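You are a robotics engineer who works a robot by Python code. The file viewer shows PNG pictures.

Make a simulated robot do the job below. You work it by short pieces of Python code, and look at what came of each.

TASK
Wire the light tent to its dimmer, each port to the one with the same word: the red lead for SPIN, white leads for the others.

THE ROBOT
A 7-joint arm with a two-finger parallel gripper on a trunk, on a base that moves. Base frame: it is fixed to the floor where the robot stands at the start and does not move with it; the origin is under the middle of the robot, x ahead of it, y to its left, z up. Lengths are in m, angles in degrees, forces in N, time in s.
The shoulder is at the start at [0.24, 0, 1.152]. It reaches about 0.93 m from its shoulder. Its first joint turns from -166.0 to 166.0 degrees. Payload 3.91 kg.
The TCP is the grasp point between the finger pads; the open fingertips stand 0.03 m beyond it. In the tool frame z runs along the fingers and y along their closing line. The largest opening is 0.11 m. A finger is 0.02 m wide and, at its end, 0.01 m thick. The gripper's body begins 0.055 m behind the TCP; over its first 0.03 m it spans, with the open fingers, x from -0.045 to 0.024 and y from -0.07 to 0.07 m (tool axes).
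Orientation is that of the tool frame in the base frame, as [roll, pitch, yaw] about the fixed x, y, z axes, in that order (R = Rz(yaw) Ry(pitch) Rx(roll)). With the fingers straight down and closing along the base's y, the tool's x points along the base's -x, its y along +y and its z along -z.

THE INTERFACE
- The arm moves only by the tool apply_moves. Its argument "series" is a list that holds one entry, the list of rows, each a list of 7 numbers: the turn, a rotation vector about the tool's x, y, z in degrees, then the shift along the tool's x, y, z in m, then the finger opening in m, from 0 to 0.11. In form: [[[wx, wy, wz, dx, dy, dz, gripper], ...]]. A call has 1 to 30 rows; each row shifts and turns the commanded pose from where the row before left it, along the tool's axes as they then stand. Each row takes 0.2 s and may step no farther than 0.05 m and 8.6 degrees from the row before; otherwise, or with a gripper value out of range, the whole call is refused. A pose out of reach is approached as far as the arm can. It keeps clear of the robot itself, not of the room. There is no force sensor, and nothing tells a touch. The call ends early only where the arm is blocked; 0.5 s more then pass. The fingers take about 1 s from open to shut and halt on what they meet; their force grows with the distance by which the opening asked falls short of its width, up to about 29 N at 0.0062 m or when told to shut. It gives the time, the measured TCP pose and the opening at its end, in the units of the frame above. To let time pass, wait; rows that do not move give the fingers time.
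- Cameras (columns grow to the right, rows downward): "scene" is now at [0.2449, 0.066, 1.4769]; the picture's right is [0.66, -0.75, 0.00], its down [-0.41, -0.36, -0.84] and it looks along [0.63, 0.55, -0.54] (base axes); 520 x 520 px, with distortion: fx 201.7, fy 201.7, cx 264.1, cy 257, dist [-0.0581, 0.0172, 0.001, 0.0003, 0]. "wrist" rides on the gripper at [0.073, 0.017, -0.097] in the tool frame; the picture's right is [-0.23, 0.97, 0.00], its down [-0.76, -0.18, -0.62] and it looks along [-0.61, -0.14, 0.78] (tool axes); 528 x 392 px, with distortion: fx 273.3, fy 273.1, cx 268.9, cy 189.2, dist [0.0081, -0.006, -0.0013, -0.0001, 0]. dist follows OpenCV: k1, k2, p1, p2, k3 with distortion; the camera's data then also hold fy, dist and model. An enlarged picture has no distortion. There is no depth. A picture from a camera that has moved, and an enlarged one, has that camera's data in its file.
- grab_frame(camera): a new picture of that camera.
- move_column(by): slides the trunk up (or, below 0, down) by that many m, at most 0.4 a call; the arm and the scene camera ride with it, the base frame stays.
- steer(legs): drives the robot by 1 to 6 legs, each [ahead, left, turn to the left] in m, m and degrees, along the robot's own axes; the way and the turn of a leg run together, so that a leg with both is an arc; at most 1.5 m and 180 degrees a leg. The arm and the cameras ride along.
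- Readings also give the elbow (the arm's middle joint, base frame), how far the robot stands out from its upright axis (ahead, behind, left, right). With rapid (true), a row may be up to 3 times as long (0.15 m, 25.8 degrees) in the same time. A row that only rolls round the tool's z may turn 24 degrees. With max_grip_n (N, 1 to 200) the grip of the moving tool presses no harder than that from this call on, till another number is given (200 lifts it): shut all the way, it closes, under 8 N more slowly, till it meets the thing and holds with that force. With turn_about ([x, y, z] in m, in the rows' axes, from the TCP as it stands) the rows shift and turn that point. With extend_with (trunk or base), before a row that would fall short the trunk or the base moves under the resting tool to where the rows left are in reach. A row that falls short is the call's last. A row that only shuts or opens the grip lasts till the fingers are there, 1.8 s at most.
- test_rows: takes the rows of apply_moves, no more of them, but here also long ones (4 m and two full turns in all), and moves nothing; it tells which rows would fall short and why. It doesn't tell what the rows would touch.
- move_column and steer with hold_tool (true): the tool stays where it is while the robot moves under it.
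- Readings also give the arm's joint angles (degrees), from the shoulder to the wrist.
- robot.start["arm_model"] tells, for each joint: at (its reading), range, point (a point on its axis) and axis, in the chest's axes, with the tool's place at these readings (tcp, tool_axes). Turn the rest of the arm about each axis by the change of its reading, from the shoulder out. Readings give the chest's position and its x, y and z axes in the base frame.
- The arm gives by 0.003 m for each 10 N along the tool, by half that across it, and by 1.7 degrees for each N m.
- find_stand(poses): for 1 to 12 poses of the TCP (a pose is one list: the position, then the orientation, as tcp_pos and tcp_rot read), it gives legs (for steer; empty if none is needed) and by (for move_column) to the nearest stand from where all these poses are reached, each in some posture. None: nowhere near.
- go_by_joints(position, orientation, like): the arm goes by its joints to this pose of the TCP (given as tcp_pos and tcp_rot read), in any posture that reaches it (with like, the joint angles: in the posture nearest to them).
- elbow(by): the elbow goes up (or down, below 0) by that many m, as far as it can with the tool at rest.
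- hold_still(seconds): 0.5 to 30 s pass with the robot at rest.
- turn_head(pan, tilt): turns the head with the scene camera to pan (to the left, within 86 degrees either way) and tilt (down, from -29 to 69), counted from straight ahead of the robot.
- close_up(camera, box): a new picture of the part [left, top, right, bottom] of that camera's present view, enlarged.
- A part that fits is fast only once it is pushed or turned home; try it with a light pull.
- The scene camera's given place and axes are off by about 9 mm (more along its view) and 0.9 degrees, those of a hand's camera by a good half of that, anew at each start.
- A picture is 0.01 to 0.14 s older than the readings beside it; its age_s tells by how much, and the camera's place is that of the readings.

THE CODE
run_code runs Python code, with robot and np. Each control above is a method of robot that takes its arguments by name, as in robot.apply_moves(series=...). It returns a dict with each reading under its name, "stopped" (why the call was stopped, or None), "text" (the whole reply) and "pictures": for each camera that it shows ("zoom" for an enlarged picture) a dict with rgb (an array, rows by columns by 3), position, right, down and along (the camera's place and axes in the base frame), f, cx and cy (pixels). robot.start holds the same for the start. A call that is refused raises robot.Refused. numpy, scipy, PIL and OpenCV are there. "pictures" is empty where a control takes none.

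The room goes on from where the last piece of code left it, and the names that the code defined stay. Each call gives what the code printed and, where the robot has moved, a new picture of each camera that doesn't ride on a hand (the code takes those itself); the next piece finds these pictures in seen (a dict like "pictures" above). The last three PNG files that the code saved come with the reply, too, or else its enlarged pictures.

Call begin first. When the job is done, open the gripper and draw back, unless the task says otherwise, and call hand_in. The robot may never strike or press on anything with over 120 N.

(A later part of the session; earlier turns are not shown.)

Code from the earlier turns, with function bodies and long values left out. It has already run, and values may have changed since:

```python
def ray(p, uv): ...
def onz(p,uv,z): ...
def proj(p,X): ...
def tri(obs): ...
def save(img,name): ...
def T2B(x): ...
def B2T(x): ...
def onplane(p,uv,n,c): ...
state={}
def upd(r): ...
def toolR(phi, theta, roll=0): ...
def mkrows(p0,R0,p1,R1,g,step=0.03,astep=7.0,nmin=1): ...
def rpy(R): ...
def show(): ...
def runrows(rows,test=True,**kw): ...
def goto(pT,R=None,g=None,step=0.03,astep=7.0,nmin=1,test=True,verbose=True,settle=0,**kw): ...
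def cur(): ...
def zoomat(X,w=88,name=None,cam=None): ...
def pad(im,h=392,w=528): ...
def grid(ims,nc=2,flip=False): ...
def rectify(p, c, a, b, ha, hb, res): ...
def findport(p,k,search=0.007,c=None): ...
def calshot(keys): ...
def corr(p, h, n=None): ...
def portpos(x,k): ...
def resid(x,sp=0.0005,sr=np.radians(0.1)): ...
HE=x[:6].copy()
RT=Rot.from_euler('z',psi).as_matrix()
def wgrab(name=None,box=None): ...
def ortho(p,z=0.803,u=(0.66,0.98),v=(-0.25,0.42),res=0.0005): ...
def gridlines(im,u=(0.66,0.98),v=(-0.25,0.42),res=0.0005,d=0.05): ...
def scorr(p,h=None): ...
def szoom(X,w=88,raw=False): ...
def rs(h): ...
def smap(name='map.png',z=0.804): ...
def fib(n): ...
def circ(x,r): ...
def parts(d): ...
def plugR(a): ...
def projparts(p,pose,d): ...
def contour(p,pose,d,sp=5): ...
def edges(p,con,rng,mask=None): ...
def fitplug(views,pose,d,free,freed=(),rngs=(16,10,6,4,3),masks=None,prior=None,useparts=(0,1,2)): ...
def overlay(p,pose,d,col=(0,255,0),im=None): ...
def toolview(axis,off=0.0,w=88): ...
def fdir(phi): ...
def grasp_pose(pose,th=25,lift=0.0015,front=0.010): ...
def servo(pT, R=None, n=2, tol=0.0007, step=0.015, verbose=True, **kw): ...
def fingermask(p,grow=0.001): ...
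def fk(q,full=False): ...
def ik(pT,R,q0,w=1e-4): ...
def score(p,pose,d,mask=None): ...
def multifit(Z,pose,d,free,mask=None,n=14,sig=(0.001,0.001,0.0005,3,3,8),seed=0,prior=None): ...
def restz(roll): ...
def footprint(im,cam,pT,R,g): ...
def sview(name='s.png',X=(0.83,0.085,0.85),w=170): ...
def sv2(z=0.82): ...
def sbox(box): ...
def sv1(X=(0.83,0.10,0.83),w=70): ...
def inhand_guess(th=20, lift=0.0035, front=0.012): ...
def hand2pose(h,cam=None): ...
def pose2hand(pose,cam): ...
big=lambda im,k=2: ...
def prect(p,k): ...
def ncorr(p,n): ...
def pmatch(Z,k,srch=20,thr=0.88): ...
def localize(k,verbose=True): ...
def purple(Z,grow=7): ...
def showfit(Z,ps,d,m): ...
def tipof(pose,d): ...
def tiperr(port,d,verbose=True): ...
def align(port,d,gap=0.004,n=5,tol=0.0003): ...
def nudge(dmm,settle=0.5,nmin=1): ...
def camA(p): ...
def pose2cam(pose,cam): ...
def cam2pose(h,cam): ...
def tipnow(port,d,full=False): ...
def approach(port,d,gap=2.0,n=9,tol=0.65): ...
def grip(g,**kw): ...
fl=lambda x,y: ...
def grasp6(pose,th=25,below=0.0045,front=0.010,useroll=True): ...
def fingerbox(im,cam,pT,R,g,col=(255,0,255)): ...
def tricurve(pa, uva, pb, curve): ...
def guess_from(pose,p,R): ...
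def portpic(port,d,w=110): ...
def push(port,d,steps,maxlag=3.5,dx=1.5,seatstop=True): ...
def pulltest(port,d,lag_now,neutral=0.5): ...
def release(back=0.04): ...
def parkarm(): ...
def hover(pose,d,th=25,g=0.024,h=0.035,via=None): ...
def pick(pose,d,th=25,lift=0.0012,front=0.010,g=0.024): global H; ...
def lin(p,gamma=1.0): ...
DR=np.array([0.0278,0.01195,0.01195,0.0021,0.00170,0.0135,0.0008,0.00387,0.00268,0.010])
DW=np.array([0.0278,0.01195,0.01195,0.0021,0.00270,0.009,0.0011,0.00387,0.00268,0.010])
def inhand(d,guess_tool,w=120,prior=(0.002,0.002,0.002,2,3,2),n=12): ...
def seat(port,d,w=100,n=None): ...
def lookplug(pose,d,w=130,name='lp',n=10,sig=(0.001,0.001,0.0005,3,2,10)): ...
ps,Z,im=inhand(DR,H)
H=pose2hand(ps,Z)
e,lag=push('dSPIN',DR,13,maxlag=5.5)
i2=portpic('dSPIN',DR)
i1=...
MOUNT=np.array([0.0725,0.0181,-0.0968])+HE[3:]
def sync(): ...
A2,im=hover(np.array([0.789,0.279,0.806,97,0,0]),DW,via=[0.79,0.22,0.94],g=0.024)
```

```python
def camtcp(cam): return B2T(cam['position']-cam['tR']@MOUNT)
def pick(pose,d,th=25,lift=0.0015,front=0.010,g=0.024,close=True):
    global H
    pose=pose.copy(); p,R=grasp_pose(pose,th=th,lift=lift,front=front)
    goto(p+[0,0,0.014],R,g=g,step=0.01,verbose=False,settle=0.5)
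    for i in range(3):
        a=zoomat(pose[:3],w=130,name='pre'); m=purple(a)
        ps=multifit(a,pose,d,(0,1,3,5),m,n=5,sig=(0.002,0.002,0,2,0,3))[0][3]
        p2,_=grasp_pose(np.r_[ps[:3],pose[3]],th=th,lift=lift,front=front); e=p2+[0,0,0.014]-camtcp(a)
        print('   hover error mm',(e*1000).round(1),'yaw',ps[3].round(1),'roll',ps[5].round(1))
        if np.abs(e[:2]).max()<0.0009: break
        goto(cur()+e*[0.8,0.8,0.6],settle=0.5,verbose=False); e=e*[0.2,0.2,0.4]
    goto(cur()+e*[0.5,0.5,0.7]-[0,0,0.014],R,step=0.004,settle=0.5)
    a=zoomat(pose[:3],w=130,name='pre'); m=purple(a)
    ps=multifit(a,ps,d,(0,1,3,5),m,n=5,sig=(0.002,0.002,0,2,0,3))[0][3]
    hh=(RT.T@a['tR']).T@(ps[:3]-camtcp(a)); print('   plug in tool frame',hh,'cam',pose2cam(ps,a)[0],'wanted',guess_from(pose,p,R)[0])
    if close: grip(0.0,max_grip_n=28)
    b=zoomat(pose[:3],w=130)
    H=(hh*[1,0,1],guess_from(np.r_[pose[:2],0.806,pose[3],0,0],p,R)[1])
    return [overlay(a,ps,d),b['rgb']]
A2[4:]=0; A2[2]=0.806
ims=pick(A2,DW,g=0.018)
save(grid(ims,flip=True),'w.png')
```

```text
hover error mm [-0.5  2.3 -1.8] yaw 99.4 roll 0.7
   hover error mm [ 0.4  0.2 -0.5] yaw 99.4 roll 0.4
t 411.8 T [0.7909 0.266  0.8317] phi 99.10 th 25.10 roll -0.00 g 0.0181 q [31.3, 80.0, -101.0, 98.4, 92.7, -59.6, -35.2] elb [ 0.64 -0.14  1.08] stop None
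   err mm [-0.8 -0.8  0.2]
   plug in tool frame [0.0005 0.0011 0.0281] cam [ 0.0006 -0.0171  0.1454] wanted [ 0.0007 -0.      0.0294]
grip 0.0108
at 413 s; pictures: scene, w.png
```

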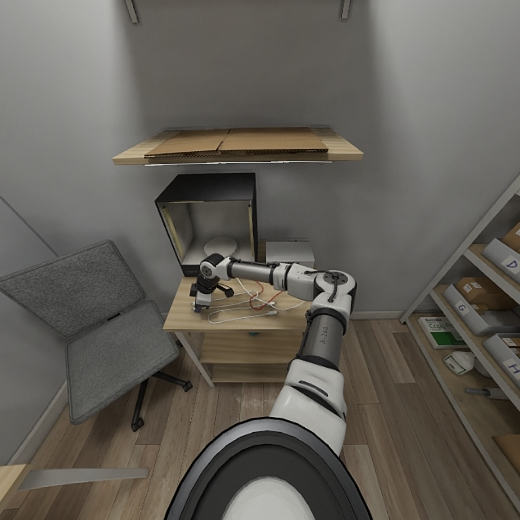

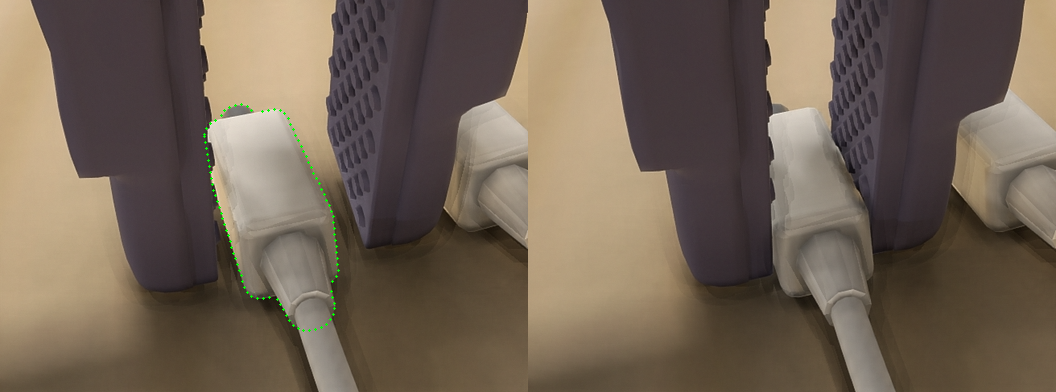

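```python
ims=[]
goto(cur()+[0.002,-0.012,0.04],step=0.008,verbose=False)
goto([0.81,0.19,0.94],toolR(65,25),step=0.01,astep=4,verbose=False)
goto([0.83,0.09,0.97],toolR(25,25),step=0.01,astep=4,settle=0.5); ims.append(sv2())
goto([0.85,0.01,0.93],toolR(0,25),step=0.008,astep=4,settle=0.5); ims.append(sv2())
save(np.vstack(ims),'s.png'); save(grid([wgrab()['rgb']],1,flip=True),'w.png')
```

```text
t 420.2 T [0.8281 0.0892 0.9714] phi 25.06 th 25.00 roll -0.09 g 0.0108 q [54.4, 97.1, -93.5, 119.0, 77.4, -64.7, 43.8] elb [ 0.56 -0.25  1.2 ] stop None
   err mm [-1.9 -0.8  1.4]
t 423.5 T [0.8477 0.0108 0.9291] phi -0.08 th 24.90 roll -0.18 g 0.0108 q [58.1, 94.9, -98.9, 116.5, 67.7, -67.7, 64.2] elb [ 0.54 -0.27  1.18] stop None
   err mm [-2.3  0.8 -0.9]
at 424 s; pictures: scene, s.png, w.png
```

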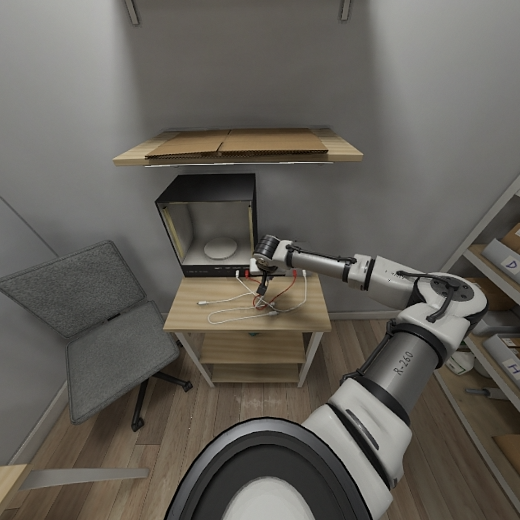

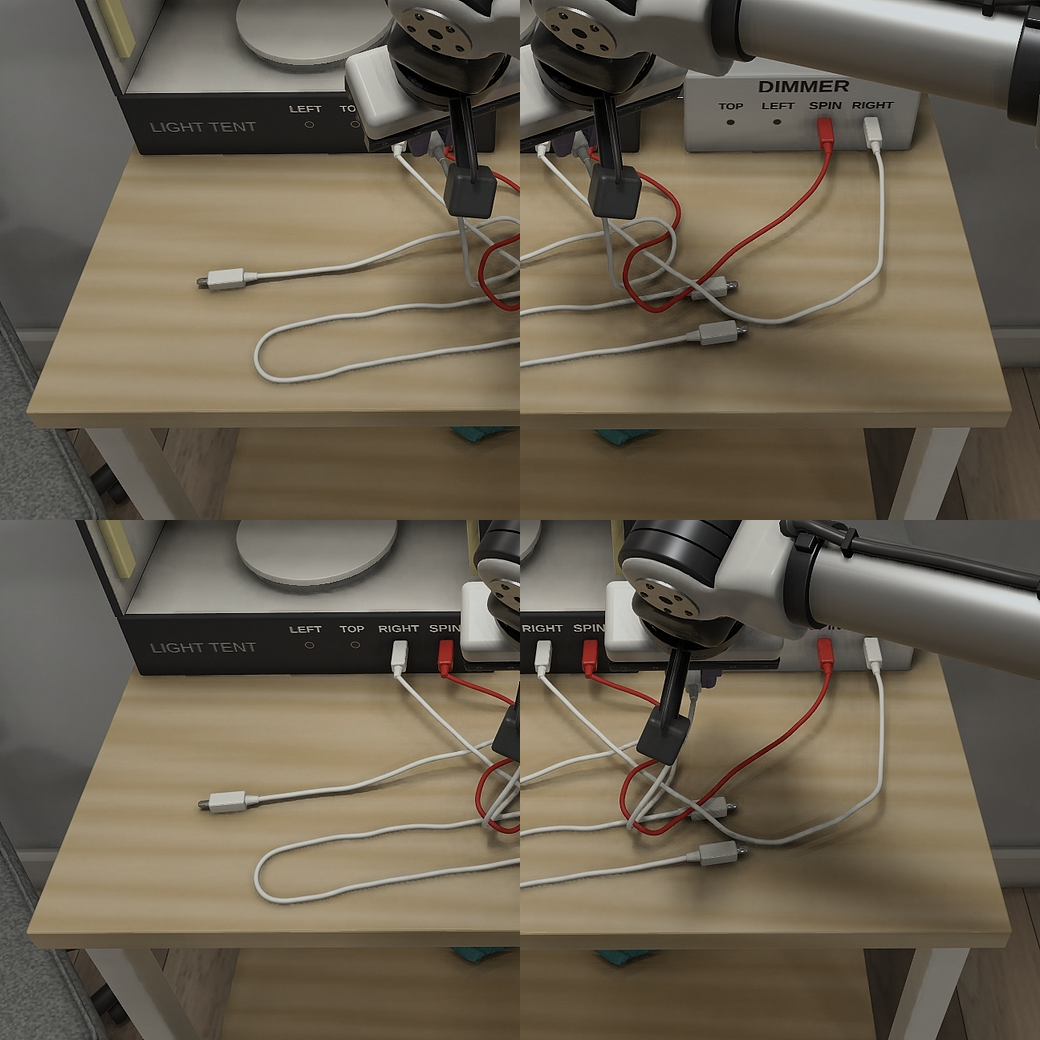

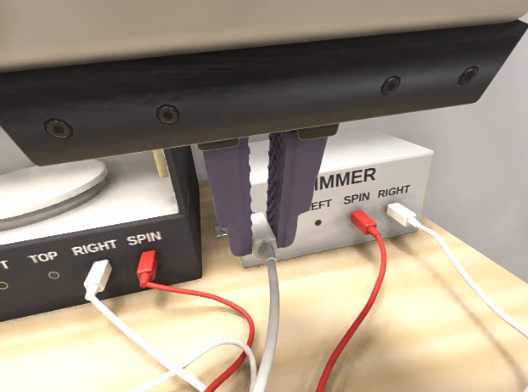

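```python
goto([0.895,-0.022,0.872],toolR(0,25),step=0.006,settle=0.5)
ps,Z,im=inhand(DW,H); save(grid([wgrab()['rgb'],im],flip=True),'z.png'); save(sv2(),'s.png')
```

```text
t 427.3 T [ 0.8958 -0.0221  0.8715] phi -0.08 th 24.90 roll -0.18 g 0.0108 q [56.1, 89.0, -104.4, 104.7, 63.9, -61.2, 56.9] elb [ 0.55 -0.26  1.14] stop None
   err mm [ 0.8 -0.1 -0.5]
   robust [ 0.9075 -0.0232  0.8444  0.349   0.509   0.0641] [-0.0004 -0.0169  0.1468]
   linear [ 0.9077 -0.0231  0.8443  0.7706  0.611   0.0531] [-0.0003 -0.017   0.147 ] res 0.49 n 63  tool frame [ 0.0007 -0.0009  0.0297]
at 427 s; pictures: scene, z.png, s.png
```

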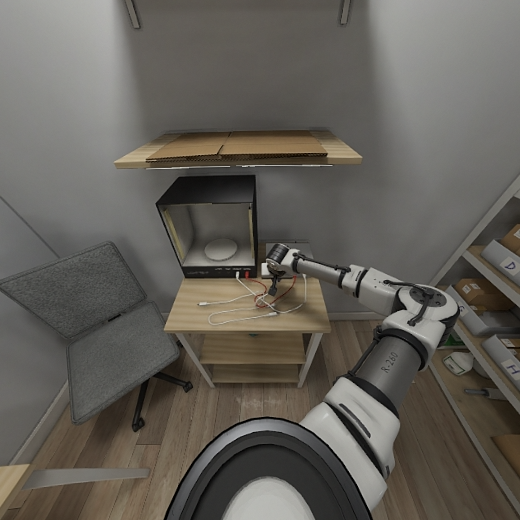

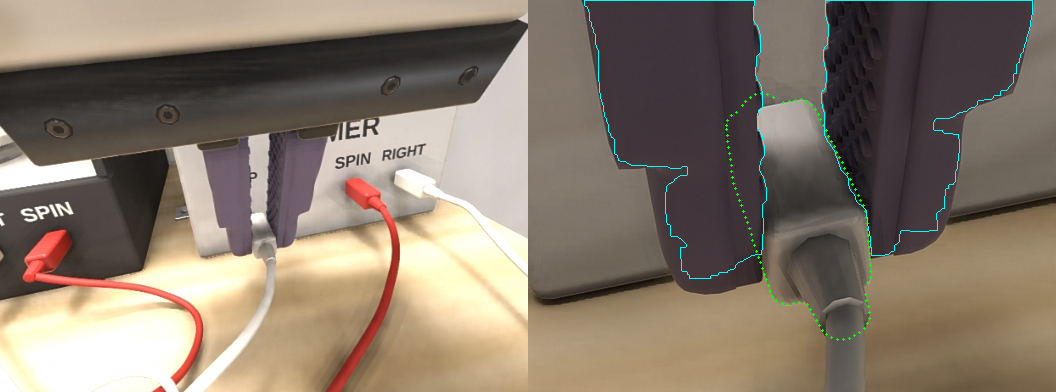

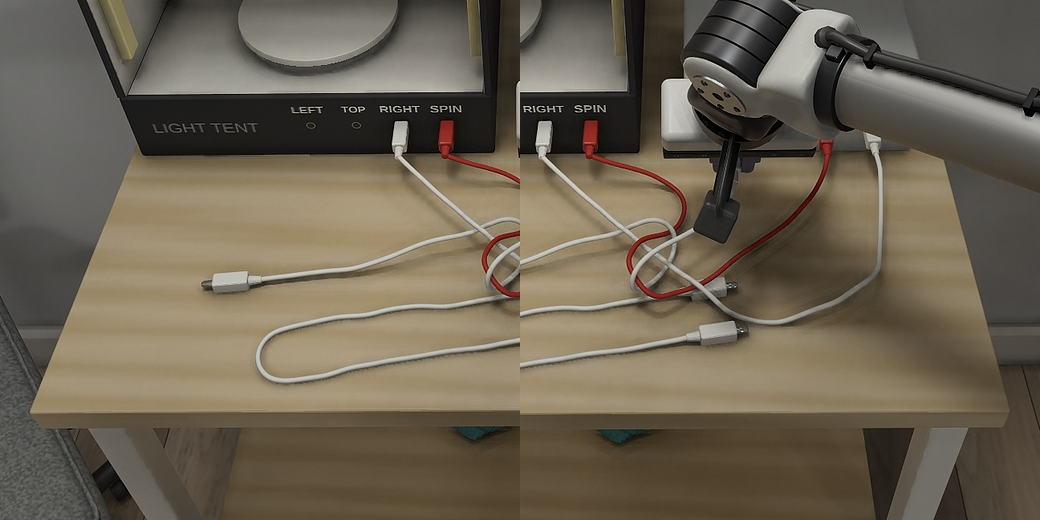

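```python
ps[3]=0.3
HC=pose2cam(ps,Z); HC=(HC[0]*0.1463/HC[0][2],HC[1]); H=pose2hand(cam2pose(HC,Z),Z)
localize('d')
approach('dTOP',DW,gap=2.5)
localize('d')
i1=portpic('dTOP',DW,w=88)
save(big(i1),'w.png')
```

```text
loc n=9 med res 0.02 px  rot [ 0.   -0.01 -0.01] shift mm [0.19 0.72 0.96]
   tip-port [-24.78   0.03   5.92] yaw 0.29 pitch 0.62
   tip-port [-7.86  0.22 -0.13] yaw 0.28 pitch 0.62
   tip-port [-2.54 -0.75 -0.08] yaw 0.35 pitch 0.62
   tip-port [-2.46  0.24  0.94] yaw 0.36 pitch 0.79
   tip-port [-2.44  0.2   0.89] yaw 0.35 pitch 0.79
   tip-port [-2.44  0.18  0.89] yaw 0.35 pitch 0.79
   tip-port [-2.27  0.17 -0.26] yaw 0.30 pitch 0.71
   loc n=9 med res 0.03 px  rot [-0.09 -0.02  0.01] shift mm [-1.15  0.01 -0.94]
at 433 s; pictures: scene, w.png
```

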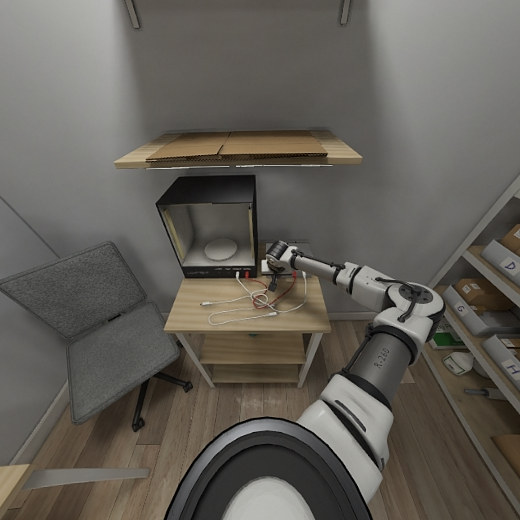

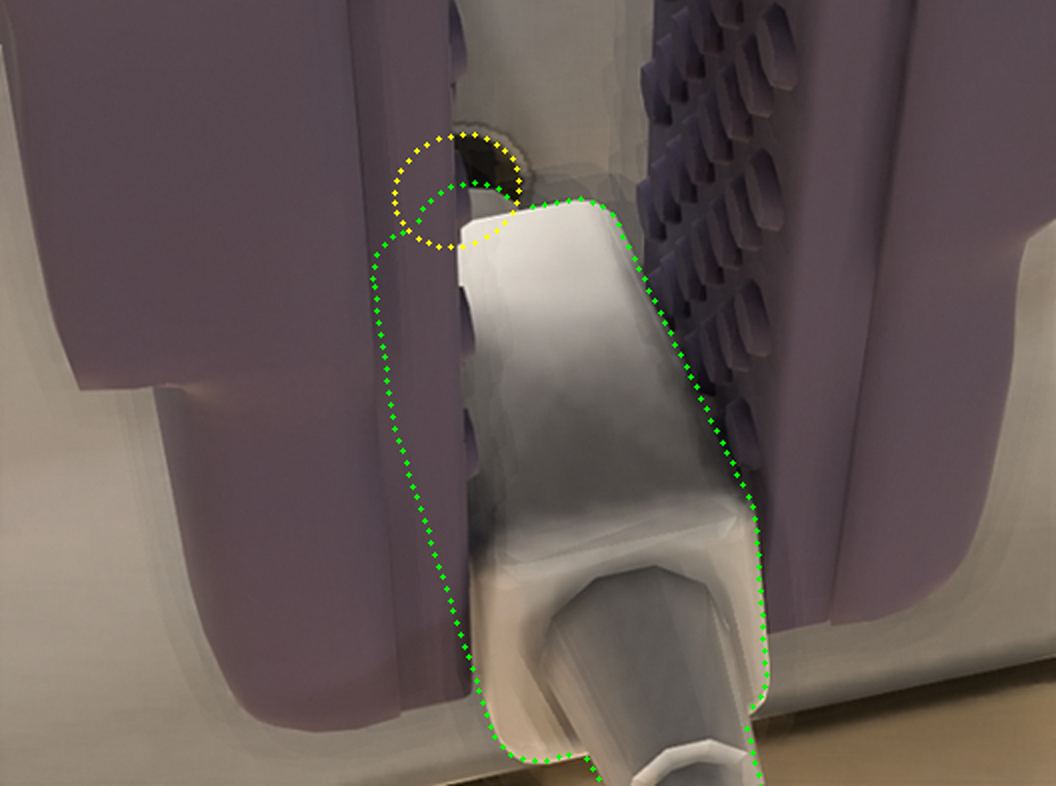

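```python
e,lag=push('dTOP',DW,4,maxlag=2.8)
if e[0]>1.2: e,lag=push('dTOP',DW,10,maxlag=5.5)
i2=portpic('dTOP',DW); save(big(i2),'w.png')
```

```text
tip-port [-0.72  0.03 -0.26] lag [-0.2  0.   0.2] yaw 0.29 pitch 0.60 g 0.0108 panel shift [ 0.5 -0.9  0.5]
   tip-port [0.29 0.1  0.35] lag [ 0.3 -0.  -0.5] yaw 0.50 pitch 0.86 g 0.0108 panel shift [0.2 0.1 1.1]
   tip-port [1.52 0.12 0.34] lag [ 0.5 -0.  -0.4] yaw 0.33 pitch 0.70 g 0.0108 panel shift [-0.6 -1.4 -0.3]
   tip-port [2.21 0.15 0.37] lag [ 1.3 -0.1 -0.5] yaw 0.51 pitch 0.70 g 0.0108 panel shift [-1.4  0.4  1.2]
   tip-port [3.49 0.09 0.31] lag [ 1.6 -0.  -0.4] yaw 0.28 pitch 0.56 g 0.0108 panel shift [ 0.7 -1.  -0.4]
   tip-port [4.38 0.1  0.32] lag [ 2.2 -0.  -0.4] yaw 0.26 pitch 0.33 g 0.0108 panel shift [ 0.3 -1.1 -0.2]
   tip-port [5.17 0.07 0.26] lag [ 2.9  0.  -0.4] yaw 0.20 pitch 0.36 g 0.0108 panel shift [ 0.3 -1.5  0.2]
   tip-port [6.84 0.23 0.47] lag [ 2.7 -0.2 -0.6] yaw 0.27 pitch 0.31 g 0.0108 panel shift [ 0.3  0.1 -0.2]
   tip-port [7.86 0.21 0.4 ] lag [ 3.2 -0.1 -0.5] yaw 0.25 pitch 0.31 g 0.0108 panel shift [-0.3 -1.2  0.2]
   tip-port [9.17 0.19 0.41] lag [ 3.4 -0.1 -0.5] yaw 0.22 pitch 0.31 g 0.0108 panel shift [ 0.1  0.7 -0.3]
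   tip-port [8.95 0.29 0.49] lag [ 5.1 -0.2 -0.6] yaw 0.28 pitch 0.18 g 0.0108 panel shift [-0.2  0.3 -0.8]
at 444 s; pictures: scene, w.png
```

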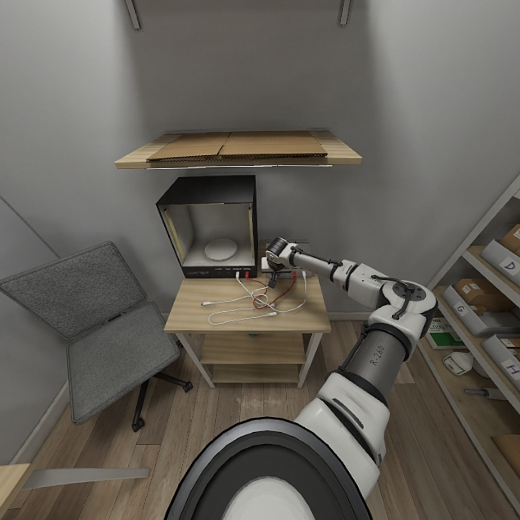

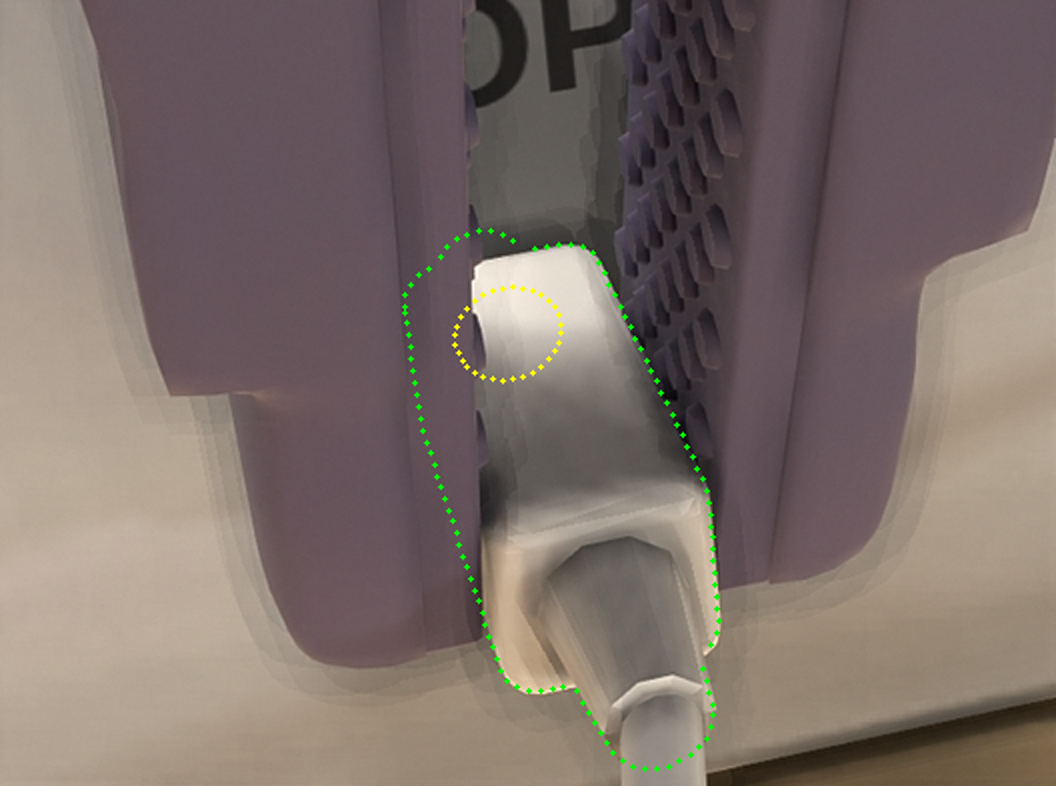

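```python
e,lag=push('dTOP',DW,1,maxlag=9,dx=1.0)
pulltest('dTOP',DW,lag[0],neutral=0.2)
release()
i1=seat('dTOP',DW); save(grid([wgrab()['rgb'],i1],flip=True),'w.png')
parkarm(); a,b=smap()
```

```text
tip-port [8.89 0.36 0.5 ] lag [ 6.2 -0.3 -0.6] yaw 0.32 pitch -0.02 g 0.0108 panel shift [0.3 0.3 0.3]
   tip-port [8.9  0.32 0.57] lag [ 0.2 -0.2 -0.7] yaw 0.41 pitch 0.41 g 0.0108 panel shift [ 1.7 -0.9 -0.1]
   tip-port [9.12 0.23 0.48] lag [-1.  -0.2 -0.6] yaw 0.32 pitch 0.67 g 0.0108 panel shift [-0.4 -1.3  0.4]
   tip-port [9.14 0.22 0.48] lag [-2.  -0.1 -0.6] yaw 0.33 pitch 0.75 g 0.0108 panel shift [-0.4 -1.2  0.4]
   tip-port [9.13 0.21 0.45] lag [ 0.5 -0.1 -0.6] yaw 0.31 pitch 0.57 g 0.0108 panel shift [-0.4 -1.3  0.4]
grip 0.0259
t 452.9 T [ 0.8773 -0.0231  0.9147] phi 0.00 th 21.80 roll 0.00 g 0.0259 q [58.2, 90.9, -98.8, 107.8, 70.4, -67.8, 54.2] elb [ 0.54 -0.27  1.16] stop None
   err mm [-1.8 -1.1  0. ]
   loc n=9 med res 0.02 px  rot [-0.02 -0.01  0.01] shift mm [0.24 0.23 0.2 ]
dTOP gap mm -0.22 [ 0.22 -0.02  0.  ] [ 0.2  0.7 -0.4] res 0.16
t 457.0 T [ 0.702  -0.2393  1.0482] phi -0.07 th 5.00 roll 0.30 g 0.0259 q [93.4, 98.9, -80.9, 113.8, 100.3, -89.8, 21.4] elb [ 0.34 -0.34  1.21] stop None
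   err mm [ 2.   0.7 -1.8]
at 457 s; pictures: scene, w.png, map.png
```

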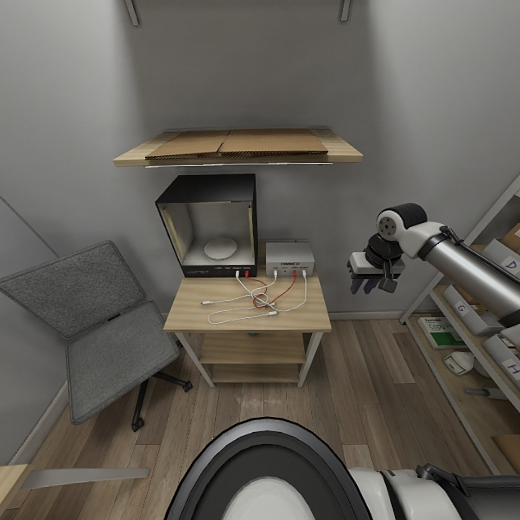

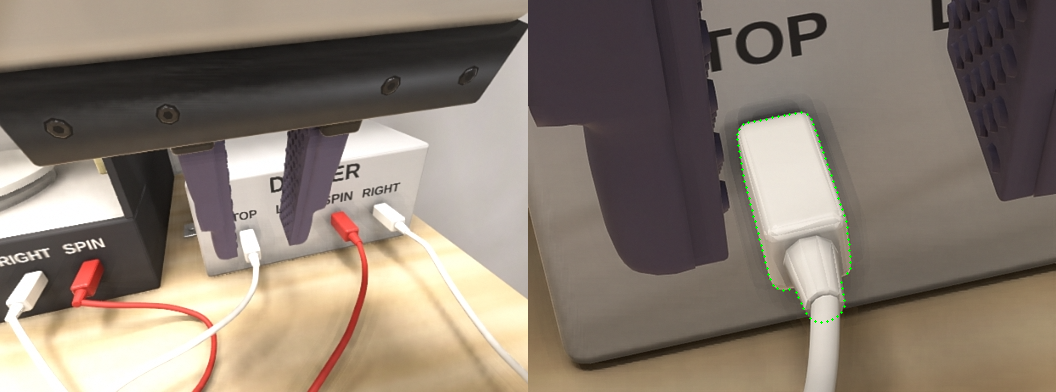

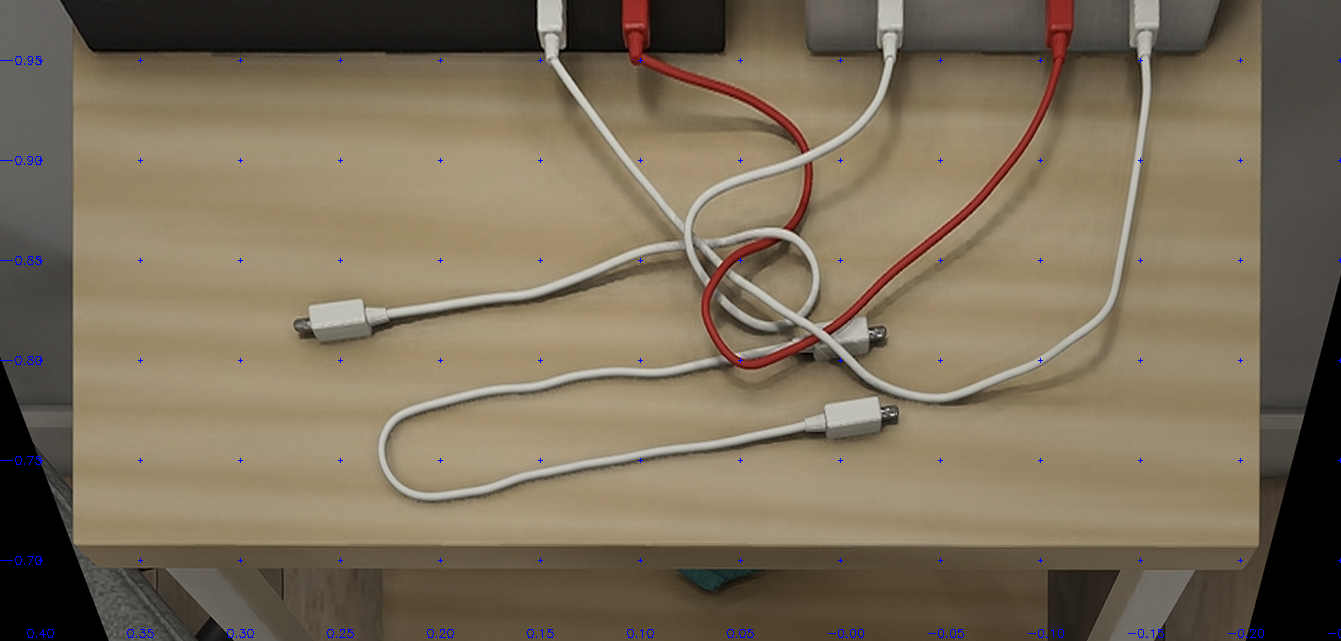

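```python
goto([0.76,0.05,0.98],toolR(30,20),verbose=False)
A1,im=hover(np.array([0.819,0.249,0.806,95,0,0]),DW,via=[0.81,0.20,0.94],g=0.024)
sync()
save(grid([wgrab()['rgb'],im],flip=True),'w.png')
```

```text
t 464.2 T [0.8197 0.2355 0.8704] phi 94.77 th 25.20 roll 0.36 g 0.024 q [34.8, 78.2, -93.1, 97.3, 92.3, -67.6, -35.0] elb [ 0.63 -0.16  1.07] stop None
   err mm [-0.3 -1.8  2.5]
plug [ 0.8204  0.2495  0.806  97.3392 -0.4367 -0.4669] res 0.11 n 104 score 0.139
   sync mm [ 0.9 -1.3  2.3]
at 464 s; pictures: scene, w.png
```

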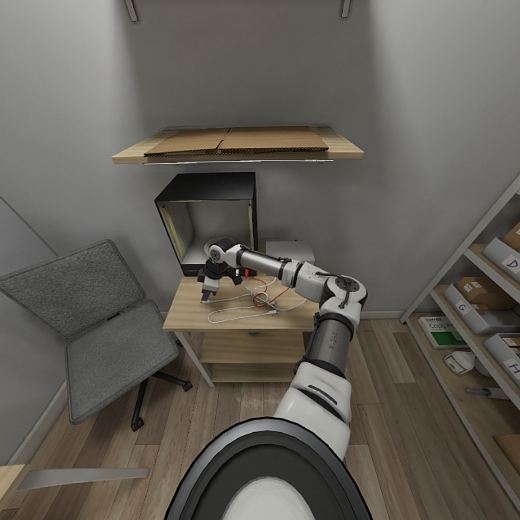

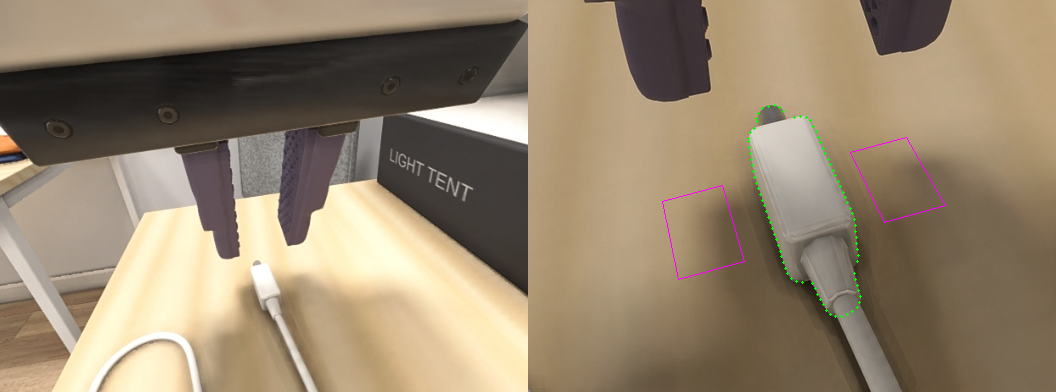

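```python
A1[4:]=0; A1[2]=0.806
ims=pick(A1,DW,g=0.024,lift=0.002)
goto(cur()+[0.004,-0.008,0.035],step=0.008,verbose=False)
goto([0.86,0.20,0.875],toolR(45,25),step=0.008,astep=4,verbose=False)
goto([0.895,0.1775,0.872],toolR(0,25),step=0.008,astep=4,settle=0.5)
ps,Z,im=inhand(DW,H); save(grid(ims+[wgrab()['rgb'],im],flip=True),'z.png'); save(sv2(),'s.png')
```

```text
hover error mm [-0.4 -0.3 -0.2] yaw 97.4 roll -0.3
t 467.4 T [0.8208 0.2377 0.834 ] phi 97.47 th 25.00 roll 0.36 g 0.024 q [33.9, 75.7, -95.7, 94.6, 91.2, -65.8, -39.5] elb [ 0.63 -0.15  1.06] stop None
   err mm [-0.9  0.1  0.7]
   plug in tool frame [ 0.0017 -0.0003  0.0287] cam [-0.0011 -0.0183  0.1453] wanted [ 0.0009 -0.      0.0298]
grip 0.0109
t 476.6 T [0.8929 0.1781 0.8716] phi 0.18 th 24.70 roll 0.18 g 0.0109 q [32.5, 79.4, -94.0, 100.3, 55.6, -79.2, 70.7] elb [ 0.64 -0.14  1.08] stop None
   err mm [-2.1  0.6 -0.4]
   robust [ 0.903   0.1779  0.8453  0.7363 -1.4591 -1.5788] [-0.0006 -0.0184  0.1451]
   linear [ 0.9028  0.1779  0.8454  0.8495 -1.0626 -0.1873] [-0.0006 -0.0184  0.1448] res 0.26 n 58  tool frame [ 0.002  -0.0003  0.0279]
at 477 s; pictures: scene, z.png, s.png
```

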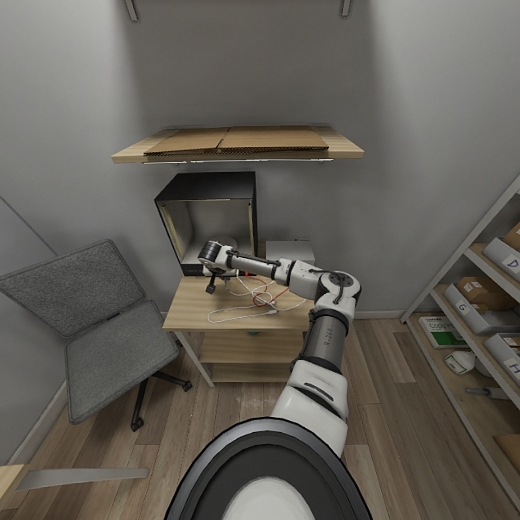

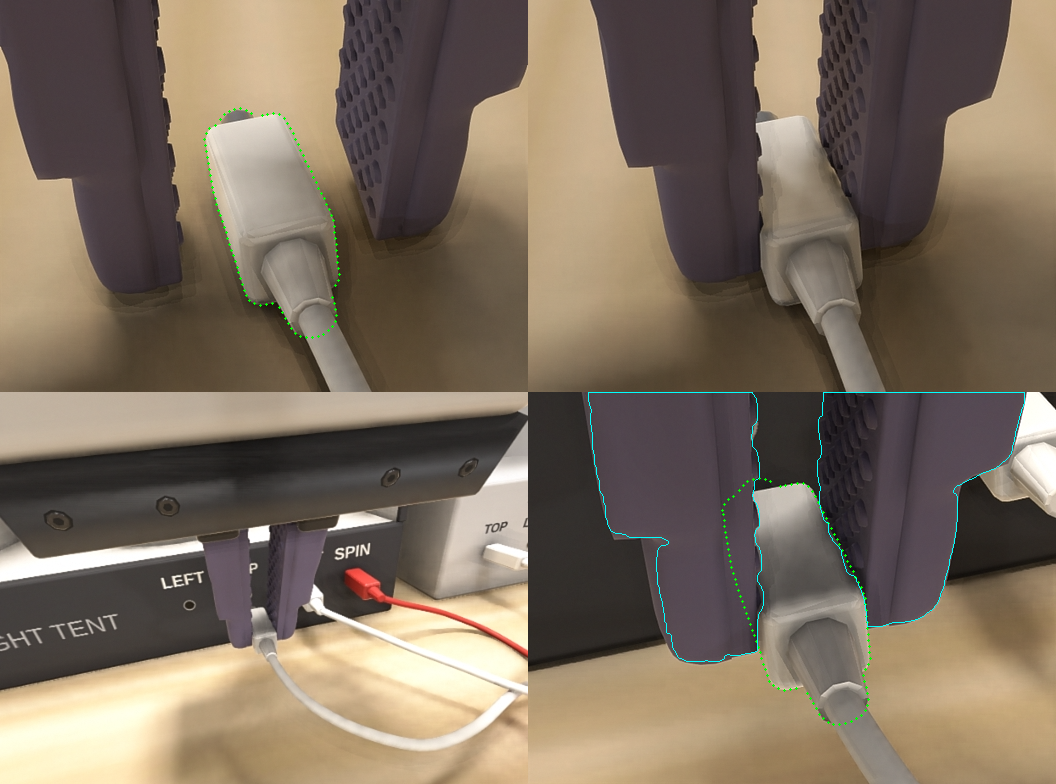

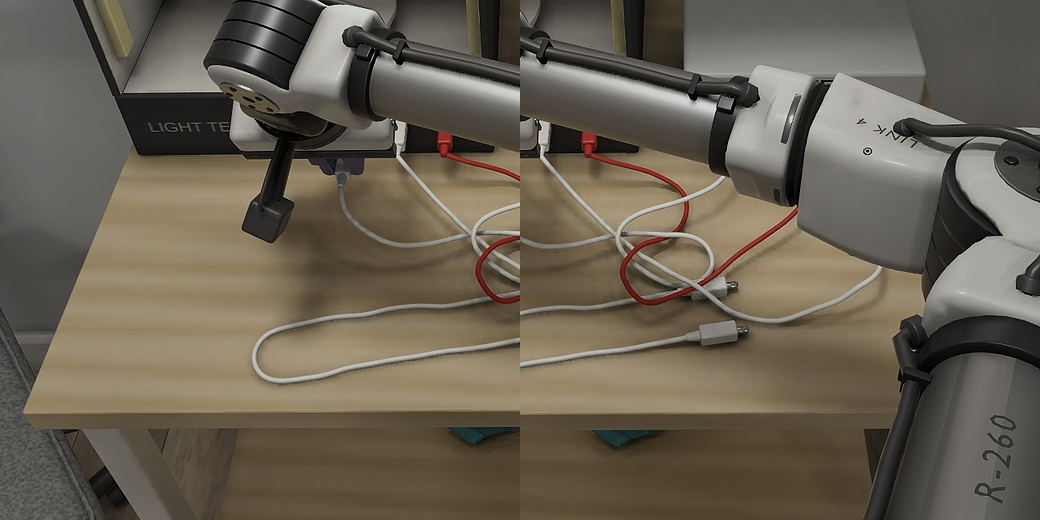

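```python
ps[3]=0.4; ps[4]=-0.7
HC=pose2cam(ps,Z); H=pose2hand(ps,Z)
approach('tTOP',DW,gap=2.5)
i1=portpic('tTOP',DW,w=100)
e,lag=push('tTOP',DW,4,maxlag=2.8)
if e[0]>1.2: e,lag=push('tTOP',DW,10,maxlag=5.5)
i2=portpic('tTOP',DW,w=100); save(grid([i1,i2],flip=True),'w.png')
```

```text
tip-port [-29.67   0.91   5.4 ] yaw 0.38 pitch -0.69
   tip-port [-5.22  0.71 -0.41] yaw 0.43 pitch -0.64
   tip-port [-3.12 -0.31 -0.47] yaw 0.36 pitch -0.66
   tip-port [-1.57 -0.43 -0.61] lag [0.3 0.3 0.4] yaw 0.37 pitch -0.54 g 0.0109 panel shift [ 0.8 -0.6  0. ]
   tip-port [-0.95 -0.92 -0.44] lag [1.1 0.8 0.2] yaw 0.44 pitch -0.62 g 0.0109 panel shift [-0.   0.6 -0.3]
   tip-port [0.24 0.06 0.98] lag [ 1.5 -0.2 -1.2] yaw 0.66 pitch -0.70 g 0.0109 panel shift [ 0.8  0.1 -0.2]
   tip-port [1.37 0.1  0.94] lag [ 1.8 -0.3 -1.2] yaw 0.61 pitch -0.60 g 0.0109 panel shift [-0.3 -0.7  0.1]
   tip-port [2.01 0.11 1.  ] lag [ 2.7 -0.3 -1.2] yaw 0.64 pitch -0.82 g 0.0109 panel shift [0.9 0.7 0.8]
   tip-port [2.86 0.16 0.99] lag [ 3.3 -0.3 -1.2] yaw 0.46 pitch -1.01 g 0.0109 panel shift [ 1.  -0.4 -0.3]
   tip-port [5.8  0.18 0.98] lag [ 1.9 -0.3 -1.2] yaw 0.48 pitch -0.97 g 0.0109 panel shift [0.4 1.8 0.4]
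   tip-port [6.57 0.2  0.98] lag [ 2.6 -0.4 -1.2] yaw 0.50 pitch -1.09 g 0.0109 panel shift [-0.8  0.2 -0.5]
   tip-port [7.37 0.19 0.96] lag [ 3.3 -0.3 -1.2] yaw 0.56 pitch -1.05 g 0.0109 panel shift [ 0.1 -0.6  0.1]
   tip-port [7.39 0.18 0.95] lag [ 4.8 -0.3 -1.2] yaw 0.56 pitch -1.16 g 0.0109 panel shift [ 0.1 -0.5  0.1]
   tip-port [7.39 0.2  0.93] lag [ 6.3 -0.4 -1.2] yaw 0.52 pitch -1.42 g 0.0109 panel shift [ 0.1  1.4 -0.5]
at 490 s; pictures: scene, w.png
```

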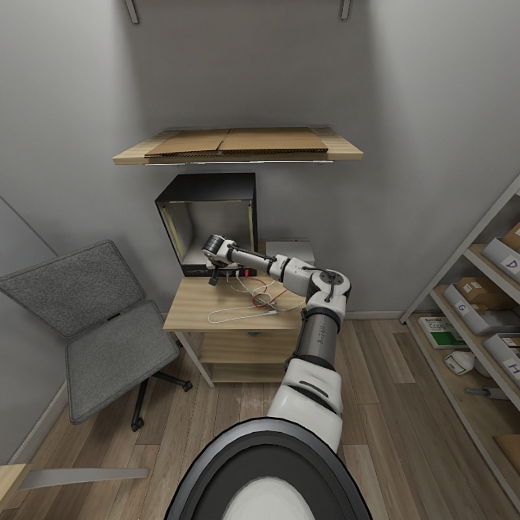

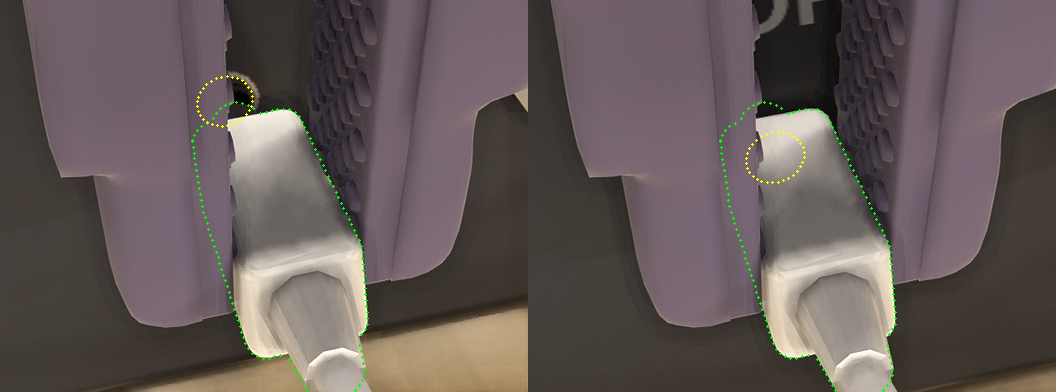

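```python
nudge([0,0.2,0.8])
pulltest('tTOP',DW,lag[0],neutral=0.4)
release()
i1=seat('tTOP',DW); w1=wgrab()['rgb']
cC1=np.array([0.811,0.0,0.808])
goto([0.80,0.05,0.94],toolR(0,10),g=0.07,verbose=False)
goto([0.80,0.0,0.895],toolR(0,25),settle=0.5)
K1=zoomat(cC1,w=200,name='k1')
goto([0.80,0.01,0.90],toolR(-82,5),settle=0.5)
K2=zoomat(cC1,w=200,name='k2')
save(grid([w1,i1,K1['rgb'],K2['rgb']],flip=True),'w.png')
```

```text
tip-port [7.4  0.23 0.97] lag [ 0.4 -0.2 -0.4] yaw 0.43 pitch -0.84 g 0.0109 panel shift [-0.3 -0.1 -0.1]
   tip-port [7.38 0.21 1.04] lag [-0.6 -0.2 -0.5] yaw 0.52 pitch -0.58 g 0.0109 panel shift [ 0.5 -0.5 -0.6]
   tip-port [7.37 0.2  0.98] lag [-1.6 -0.2 -0.4] yaw 0.47 pitch -0.54 g 0.0109 panel shift [-0.5  0.6  0.8]
   tip-port [7.43 0.21 0.96] lag [ 0.9 -0.2 -0.4] yaw 0.41 pitch -0.76 g 0.0109 panel shift [ 0.5 -0.6 -0.3]
grip 0.0258
t 498.9 T [0.8795 0.1755 0.9191] phi 0.17 th 21.80 roll 0.19 g 0.0258 q [33.2, 82.0, -89.6, 102.6, 62.0, -84.2, 69.6] elb [ 0.64 -0.15  1.1 ] stop None
   err mm [-1.  -0.6  1.3]
   loc n=7 med res 0.06 px  rot [ 0.07  0.01 -0.02] shift mm [ 0.48  0.42 -0.88]
tTOP gap mm -0.16 [ 0.16 -0.25  0.  ] [0.6 1.3 1. ] res 0.10
t 502.1 T [0.7982 0.0009 0.8977] phi 0.22 th 24.40 roll 0.27 g 0.0696 q [66.5, 77.9, -95.5, 125.0, 56.1, -79.5, 60.0] elb [ 0.5  -0.29  1.08] stop None
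   err mm [-1.8  0.9  2.7]
t 505.4 T [0.7993 0.0096 0.8993] phi -82.01 th 4.60 roll -0.10 g 0.0696 q [53.7, 77.0, -88.4, 109.1, 74.9, -99.1, 136.0] elb [ 0.56 -0.25  1.08] stop None
   err mm [-0.7 -0.4 -0.7]
at 505 s; pictures: scene, w.png
```

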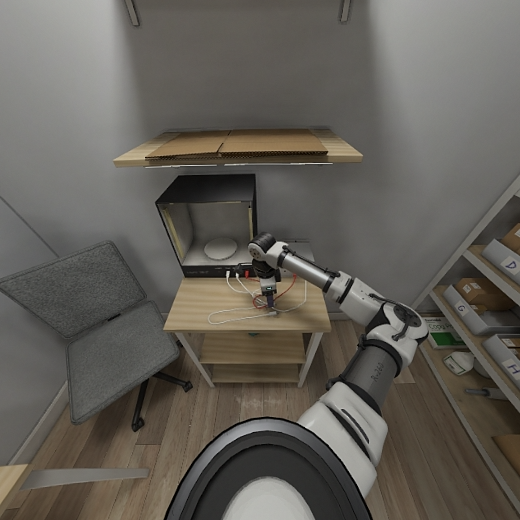

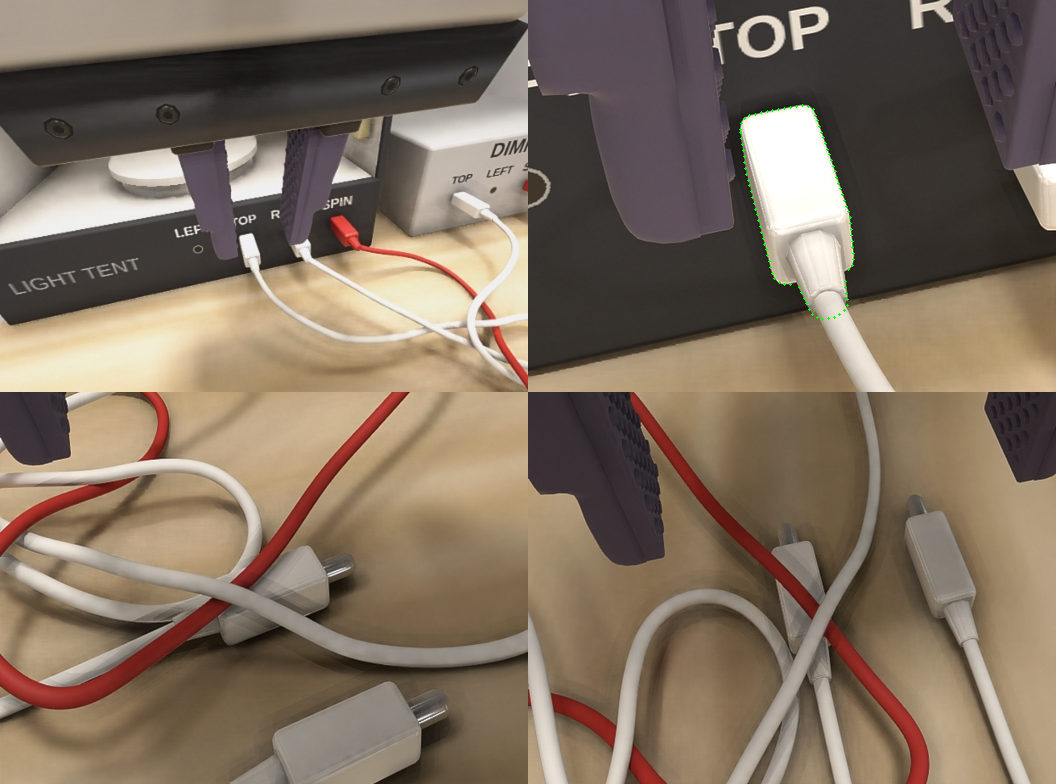

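```python
f2=lambda x,y:fl(x-528,y-392); f1=lambda x,y:fl(x,y-392)
BK2=[f2(*q) for q in[(863,392),(873,440),(875,480),(866,540),(845,580),(822,625),(800,670),(775,720),(740,784)]]
RK2=[f2(*q) for q in[(632,397),(670,450),(710,505),(765,555),(800,595),(835,640),(875,685),(910,725),(922,760)]]
print('B'); 
for uv in[(200,587),(240,597),(280,617),(320,637),(370,653),(420,658),(480,653)]: print(tricurve(K1,f1(*uv),K2,BK2))
print('red')
for uv in[(100,680),(150,655),(200,618),(250,575),(285,535),(315,492),(350,450)]: print(tricurve(K1,f1(*uv),K2,RK2))
C2=np.array([0.770,-0.0063,0.806,-81.5,0,0]); C1=np.array([0.811,0.0,0.806,-81,0,0])
C2=multifit(K2,C2,DW,(0,1,3),None,n=6,sig=(0.002,0.002,0,2,0,0))[0][3]; print(C2)
r_=multifit(K2,C1,DW,(0,1,3),None,n=12,sig=(0.002,0.002,0,2,0,0)); C1=r_[0][3]; print(C1)
im1=overlay(K1,C1,DW,im=overlay(K1,C2,DW)); im2=overlay(K2,C1,DW,im=overlay(K2,C2,DW))
p,R=grasp_pose(C2,th=25)
save(grid([fingerbox(im1,K1,p,R,0.02),fingerbox(im2,K2,p,R,0.02)],flip=True),'w.png')
```

```text
B
(np.float64(0.30000000000000004), array([0.8006, 0.0153, 0.8259]))
(np.float64(0.1), array([0.7959, 0.0073, 0.8255]))
(np.float64(0.2), array([ 0.7927, -0.0003,  0.8203]))
(np.float64(0.30000000000000004), array([ 0.7896, -0.008 ,  0.8148]))
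(np.float64(0.4), array([ 0.7872, -0.0184,  0.8088]))
(np.float64(0.1), array([ 0.7847, -0.0289,  0.8065]))
(np.float64(0.4), array([ 0.7826, -0.042 ,  0.806 ]))
red
(np.float64(0.30000000000000004), array([0.7886, 0.0385, 0.8205]))
(np.float64(0.8), array([0.7944, 0.0283, 0.8165]))
(np.float64(0.30000000000000004), array([0.802 , 0.0165, 0.8145]))
(np.float64(0.30000000000000004), array([0.8105, 0.003 , 0.8143]))
(np.float64(0.6000000000000001), array([ 0.8188, -0.008 ,  0.8155]))
(np.float64(0.30000000000000004), array([ 0.8292, -0.0192,  0.8172]))
(np.float64(0.4), array([ 0.8389, -0.0324,  0.8201]))
[  0.769   -0.0046   0.806  -81.0526   0.       0.    ]
[  0.8083   0.0016   0.806  -81.1468   0.       0.    ]
at 505 s; pictures: w.png
```

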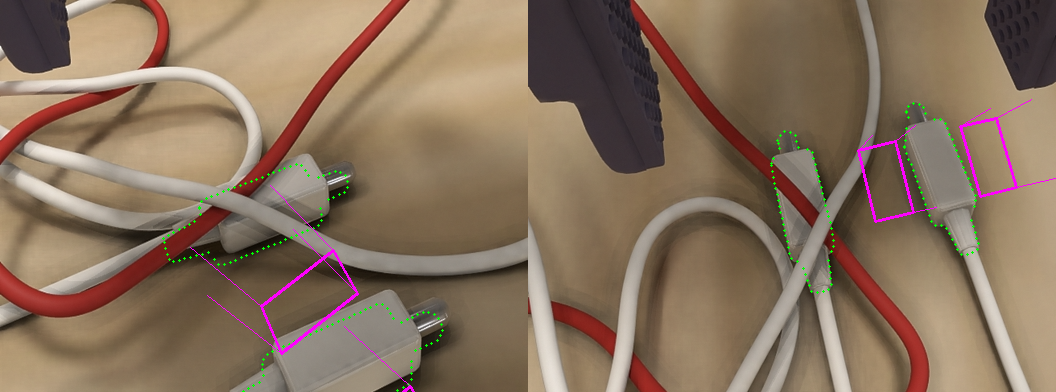

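```python
sync()
p,R=grasp_pose(C2,th=25,lift=0.002,front=0.009); fd=fdir(C2[3])
goto(p+[0,0,0.05]-0.014*fd,R,g=0.018,step=0.012,verbose=False)
goto(p+[0,0,0.024]-0.014*fd,R,step=0.008,settle=0.5)
for i in range(3):
    a=zoomat(C2[:3],w=140,name='pre'); m=purple(a)
    ps=multifit(a,C2,DW,(0,1,3,5),m,n=6,sig=(0.002,0.002,0,2,0,3))[0][3]
    p2,_=grasp_pose(np.r_[ps[:3],C2[3]],th=25,lift=0.002,front=0.009); e=p2+[0,0,0.024]-0.014*fd-camtcp(a)
    print('hover error',(e*1000).round(1),ps)
    if np.abs(e[:2]).max()<0.001: break
    goto(cur()+e*[0.8,0.8,0.6],settle=0.5,verbose=False); e=e*[0.2,0.2,0.4]
i1=overlay(a,ps,DW)
goto(cur()+e*[0.5,0.5,0.7]-[0,0,0.024],step=0.004,settle=0.5)
i2=zoomat(C2[:3],w=140)['rgb']
goto(cur()+0.014*fd,step=0.003,settle=0.5)
a=zoomat(C2[:3],w=140,name='pre'); m=purple(a)
ps=multifit(a,ps,DW,(0,1,3,5),m,n=6,sig=(0.002,0.002,0,2,0,3))[0][3]
hh=(RT.T@a['tR']).T@(ps[:3]-camtcp(a)); print(hh,pose2cam(ps,a)[0])
save(grid([i1,i2,overlay(a,ps,DW),wgrab()['rgb']],flip=True),'w.png')
```

```text
sync mm [-1.3  1.  -0.4]
t 508.7 T [0.7654 0.0206 0.8595] phi -81.08 th 24.90 roll -0.18 g 0.0181 q [45.1, 84.9, -104.9, 113.8, 67.3, -100.6, 151.3] elb [ 0.6  -0.21  1.12] stop None
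   err mm [ 0.6 -1.3  2.1]
hover error [ 1.4 -0.  -0.6] [  0.7708  -0.0036   0.806  -80.9252   0.      -0.3177]
hover error [ 1.5 -0.1 -0.7] [  0.7708  -0.0036   0.806  -80.955    0.      -0.2633]
hover error [-0.4 -0.8 -0.1] [  0.7697  -0.0046   0.806  -81.0571   0.       0.2479]
t 512.8 T [0.7674 0.0197 0.8326] phi -81.08 th 24.90 roll -0.18 g 0.0181 q [44.7, 82.7, -107.2, 111.9, 64.5, -99.0, 151.1] elb [ 0.6  -0.21  1.11] stop None
   err mm [ 0.5 -1.6 -0. ]
t 514.7 T [0.7679 0.0065 0.8337] phi -81.08 th 24.90 roll -0.18 g 0.0181 q [46.6, 83.0, -107.3, 112.3, 64.1, -98.6, 149.7] elb [ 0.59 -0.22  1.11] stop None
   err mm [-1.2 -1.   1.1]
[-0.0012  0.0003  0.0319] [-0.0003 -0.0185  0.1494]
at 515 s; pictures: scene, w.png
```

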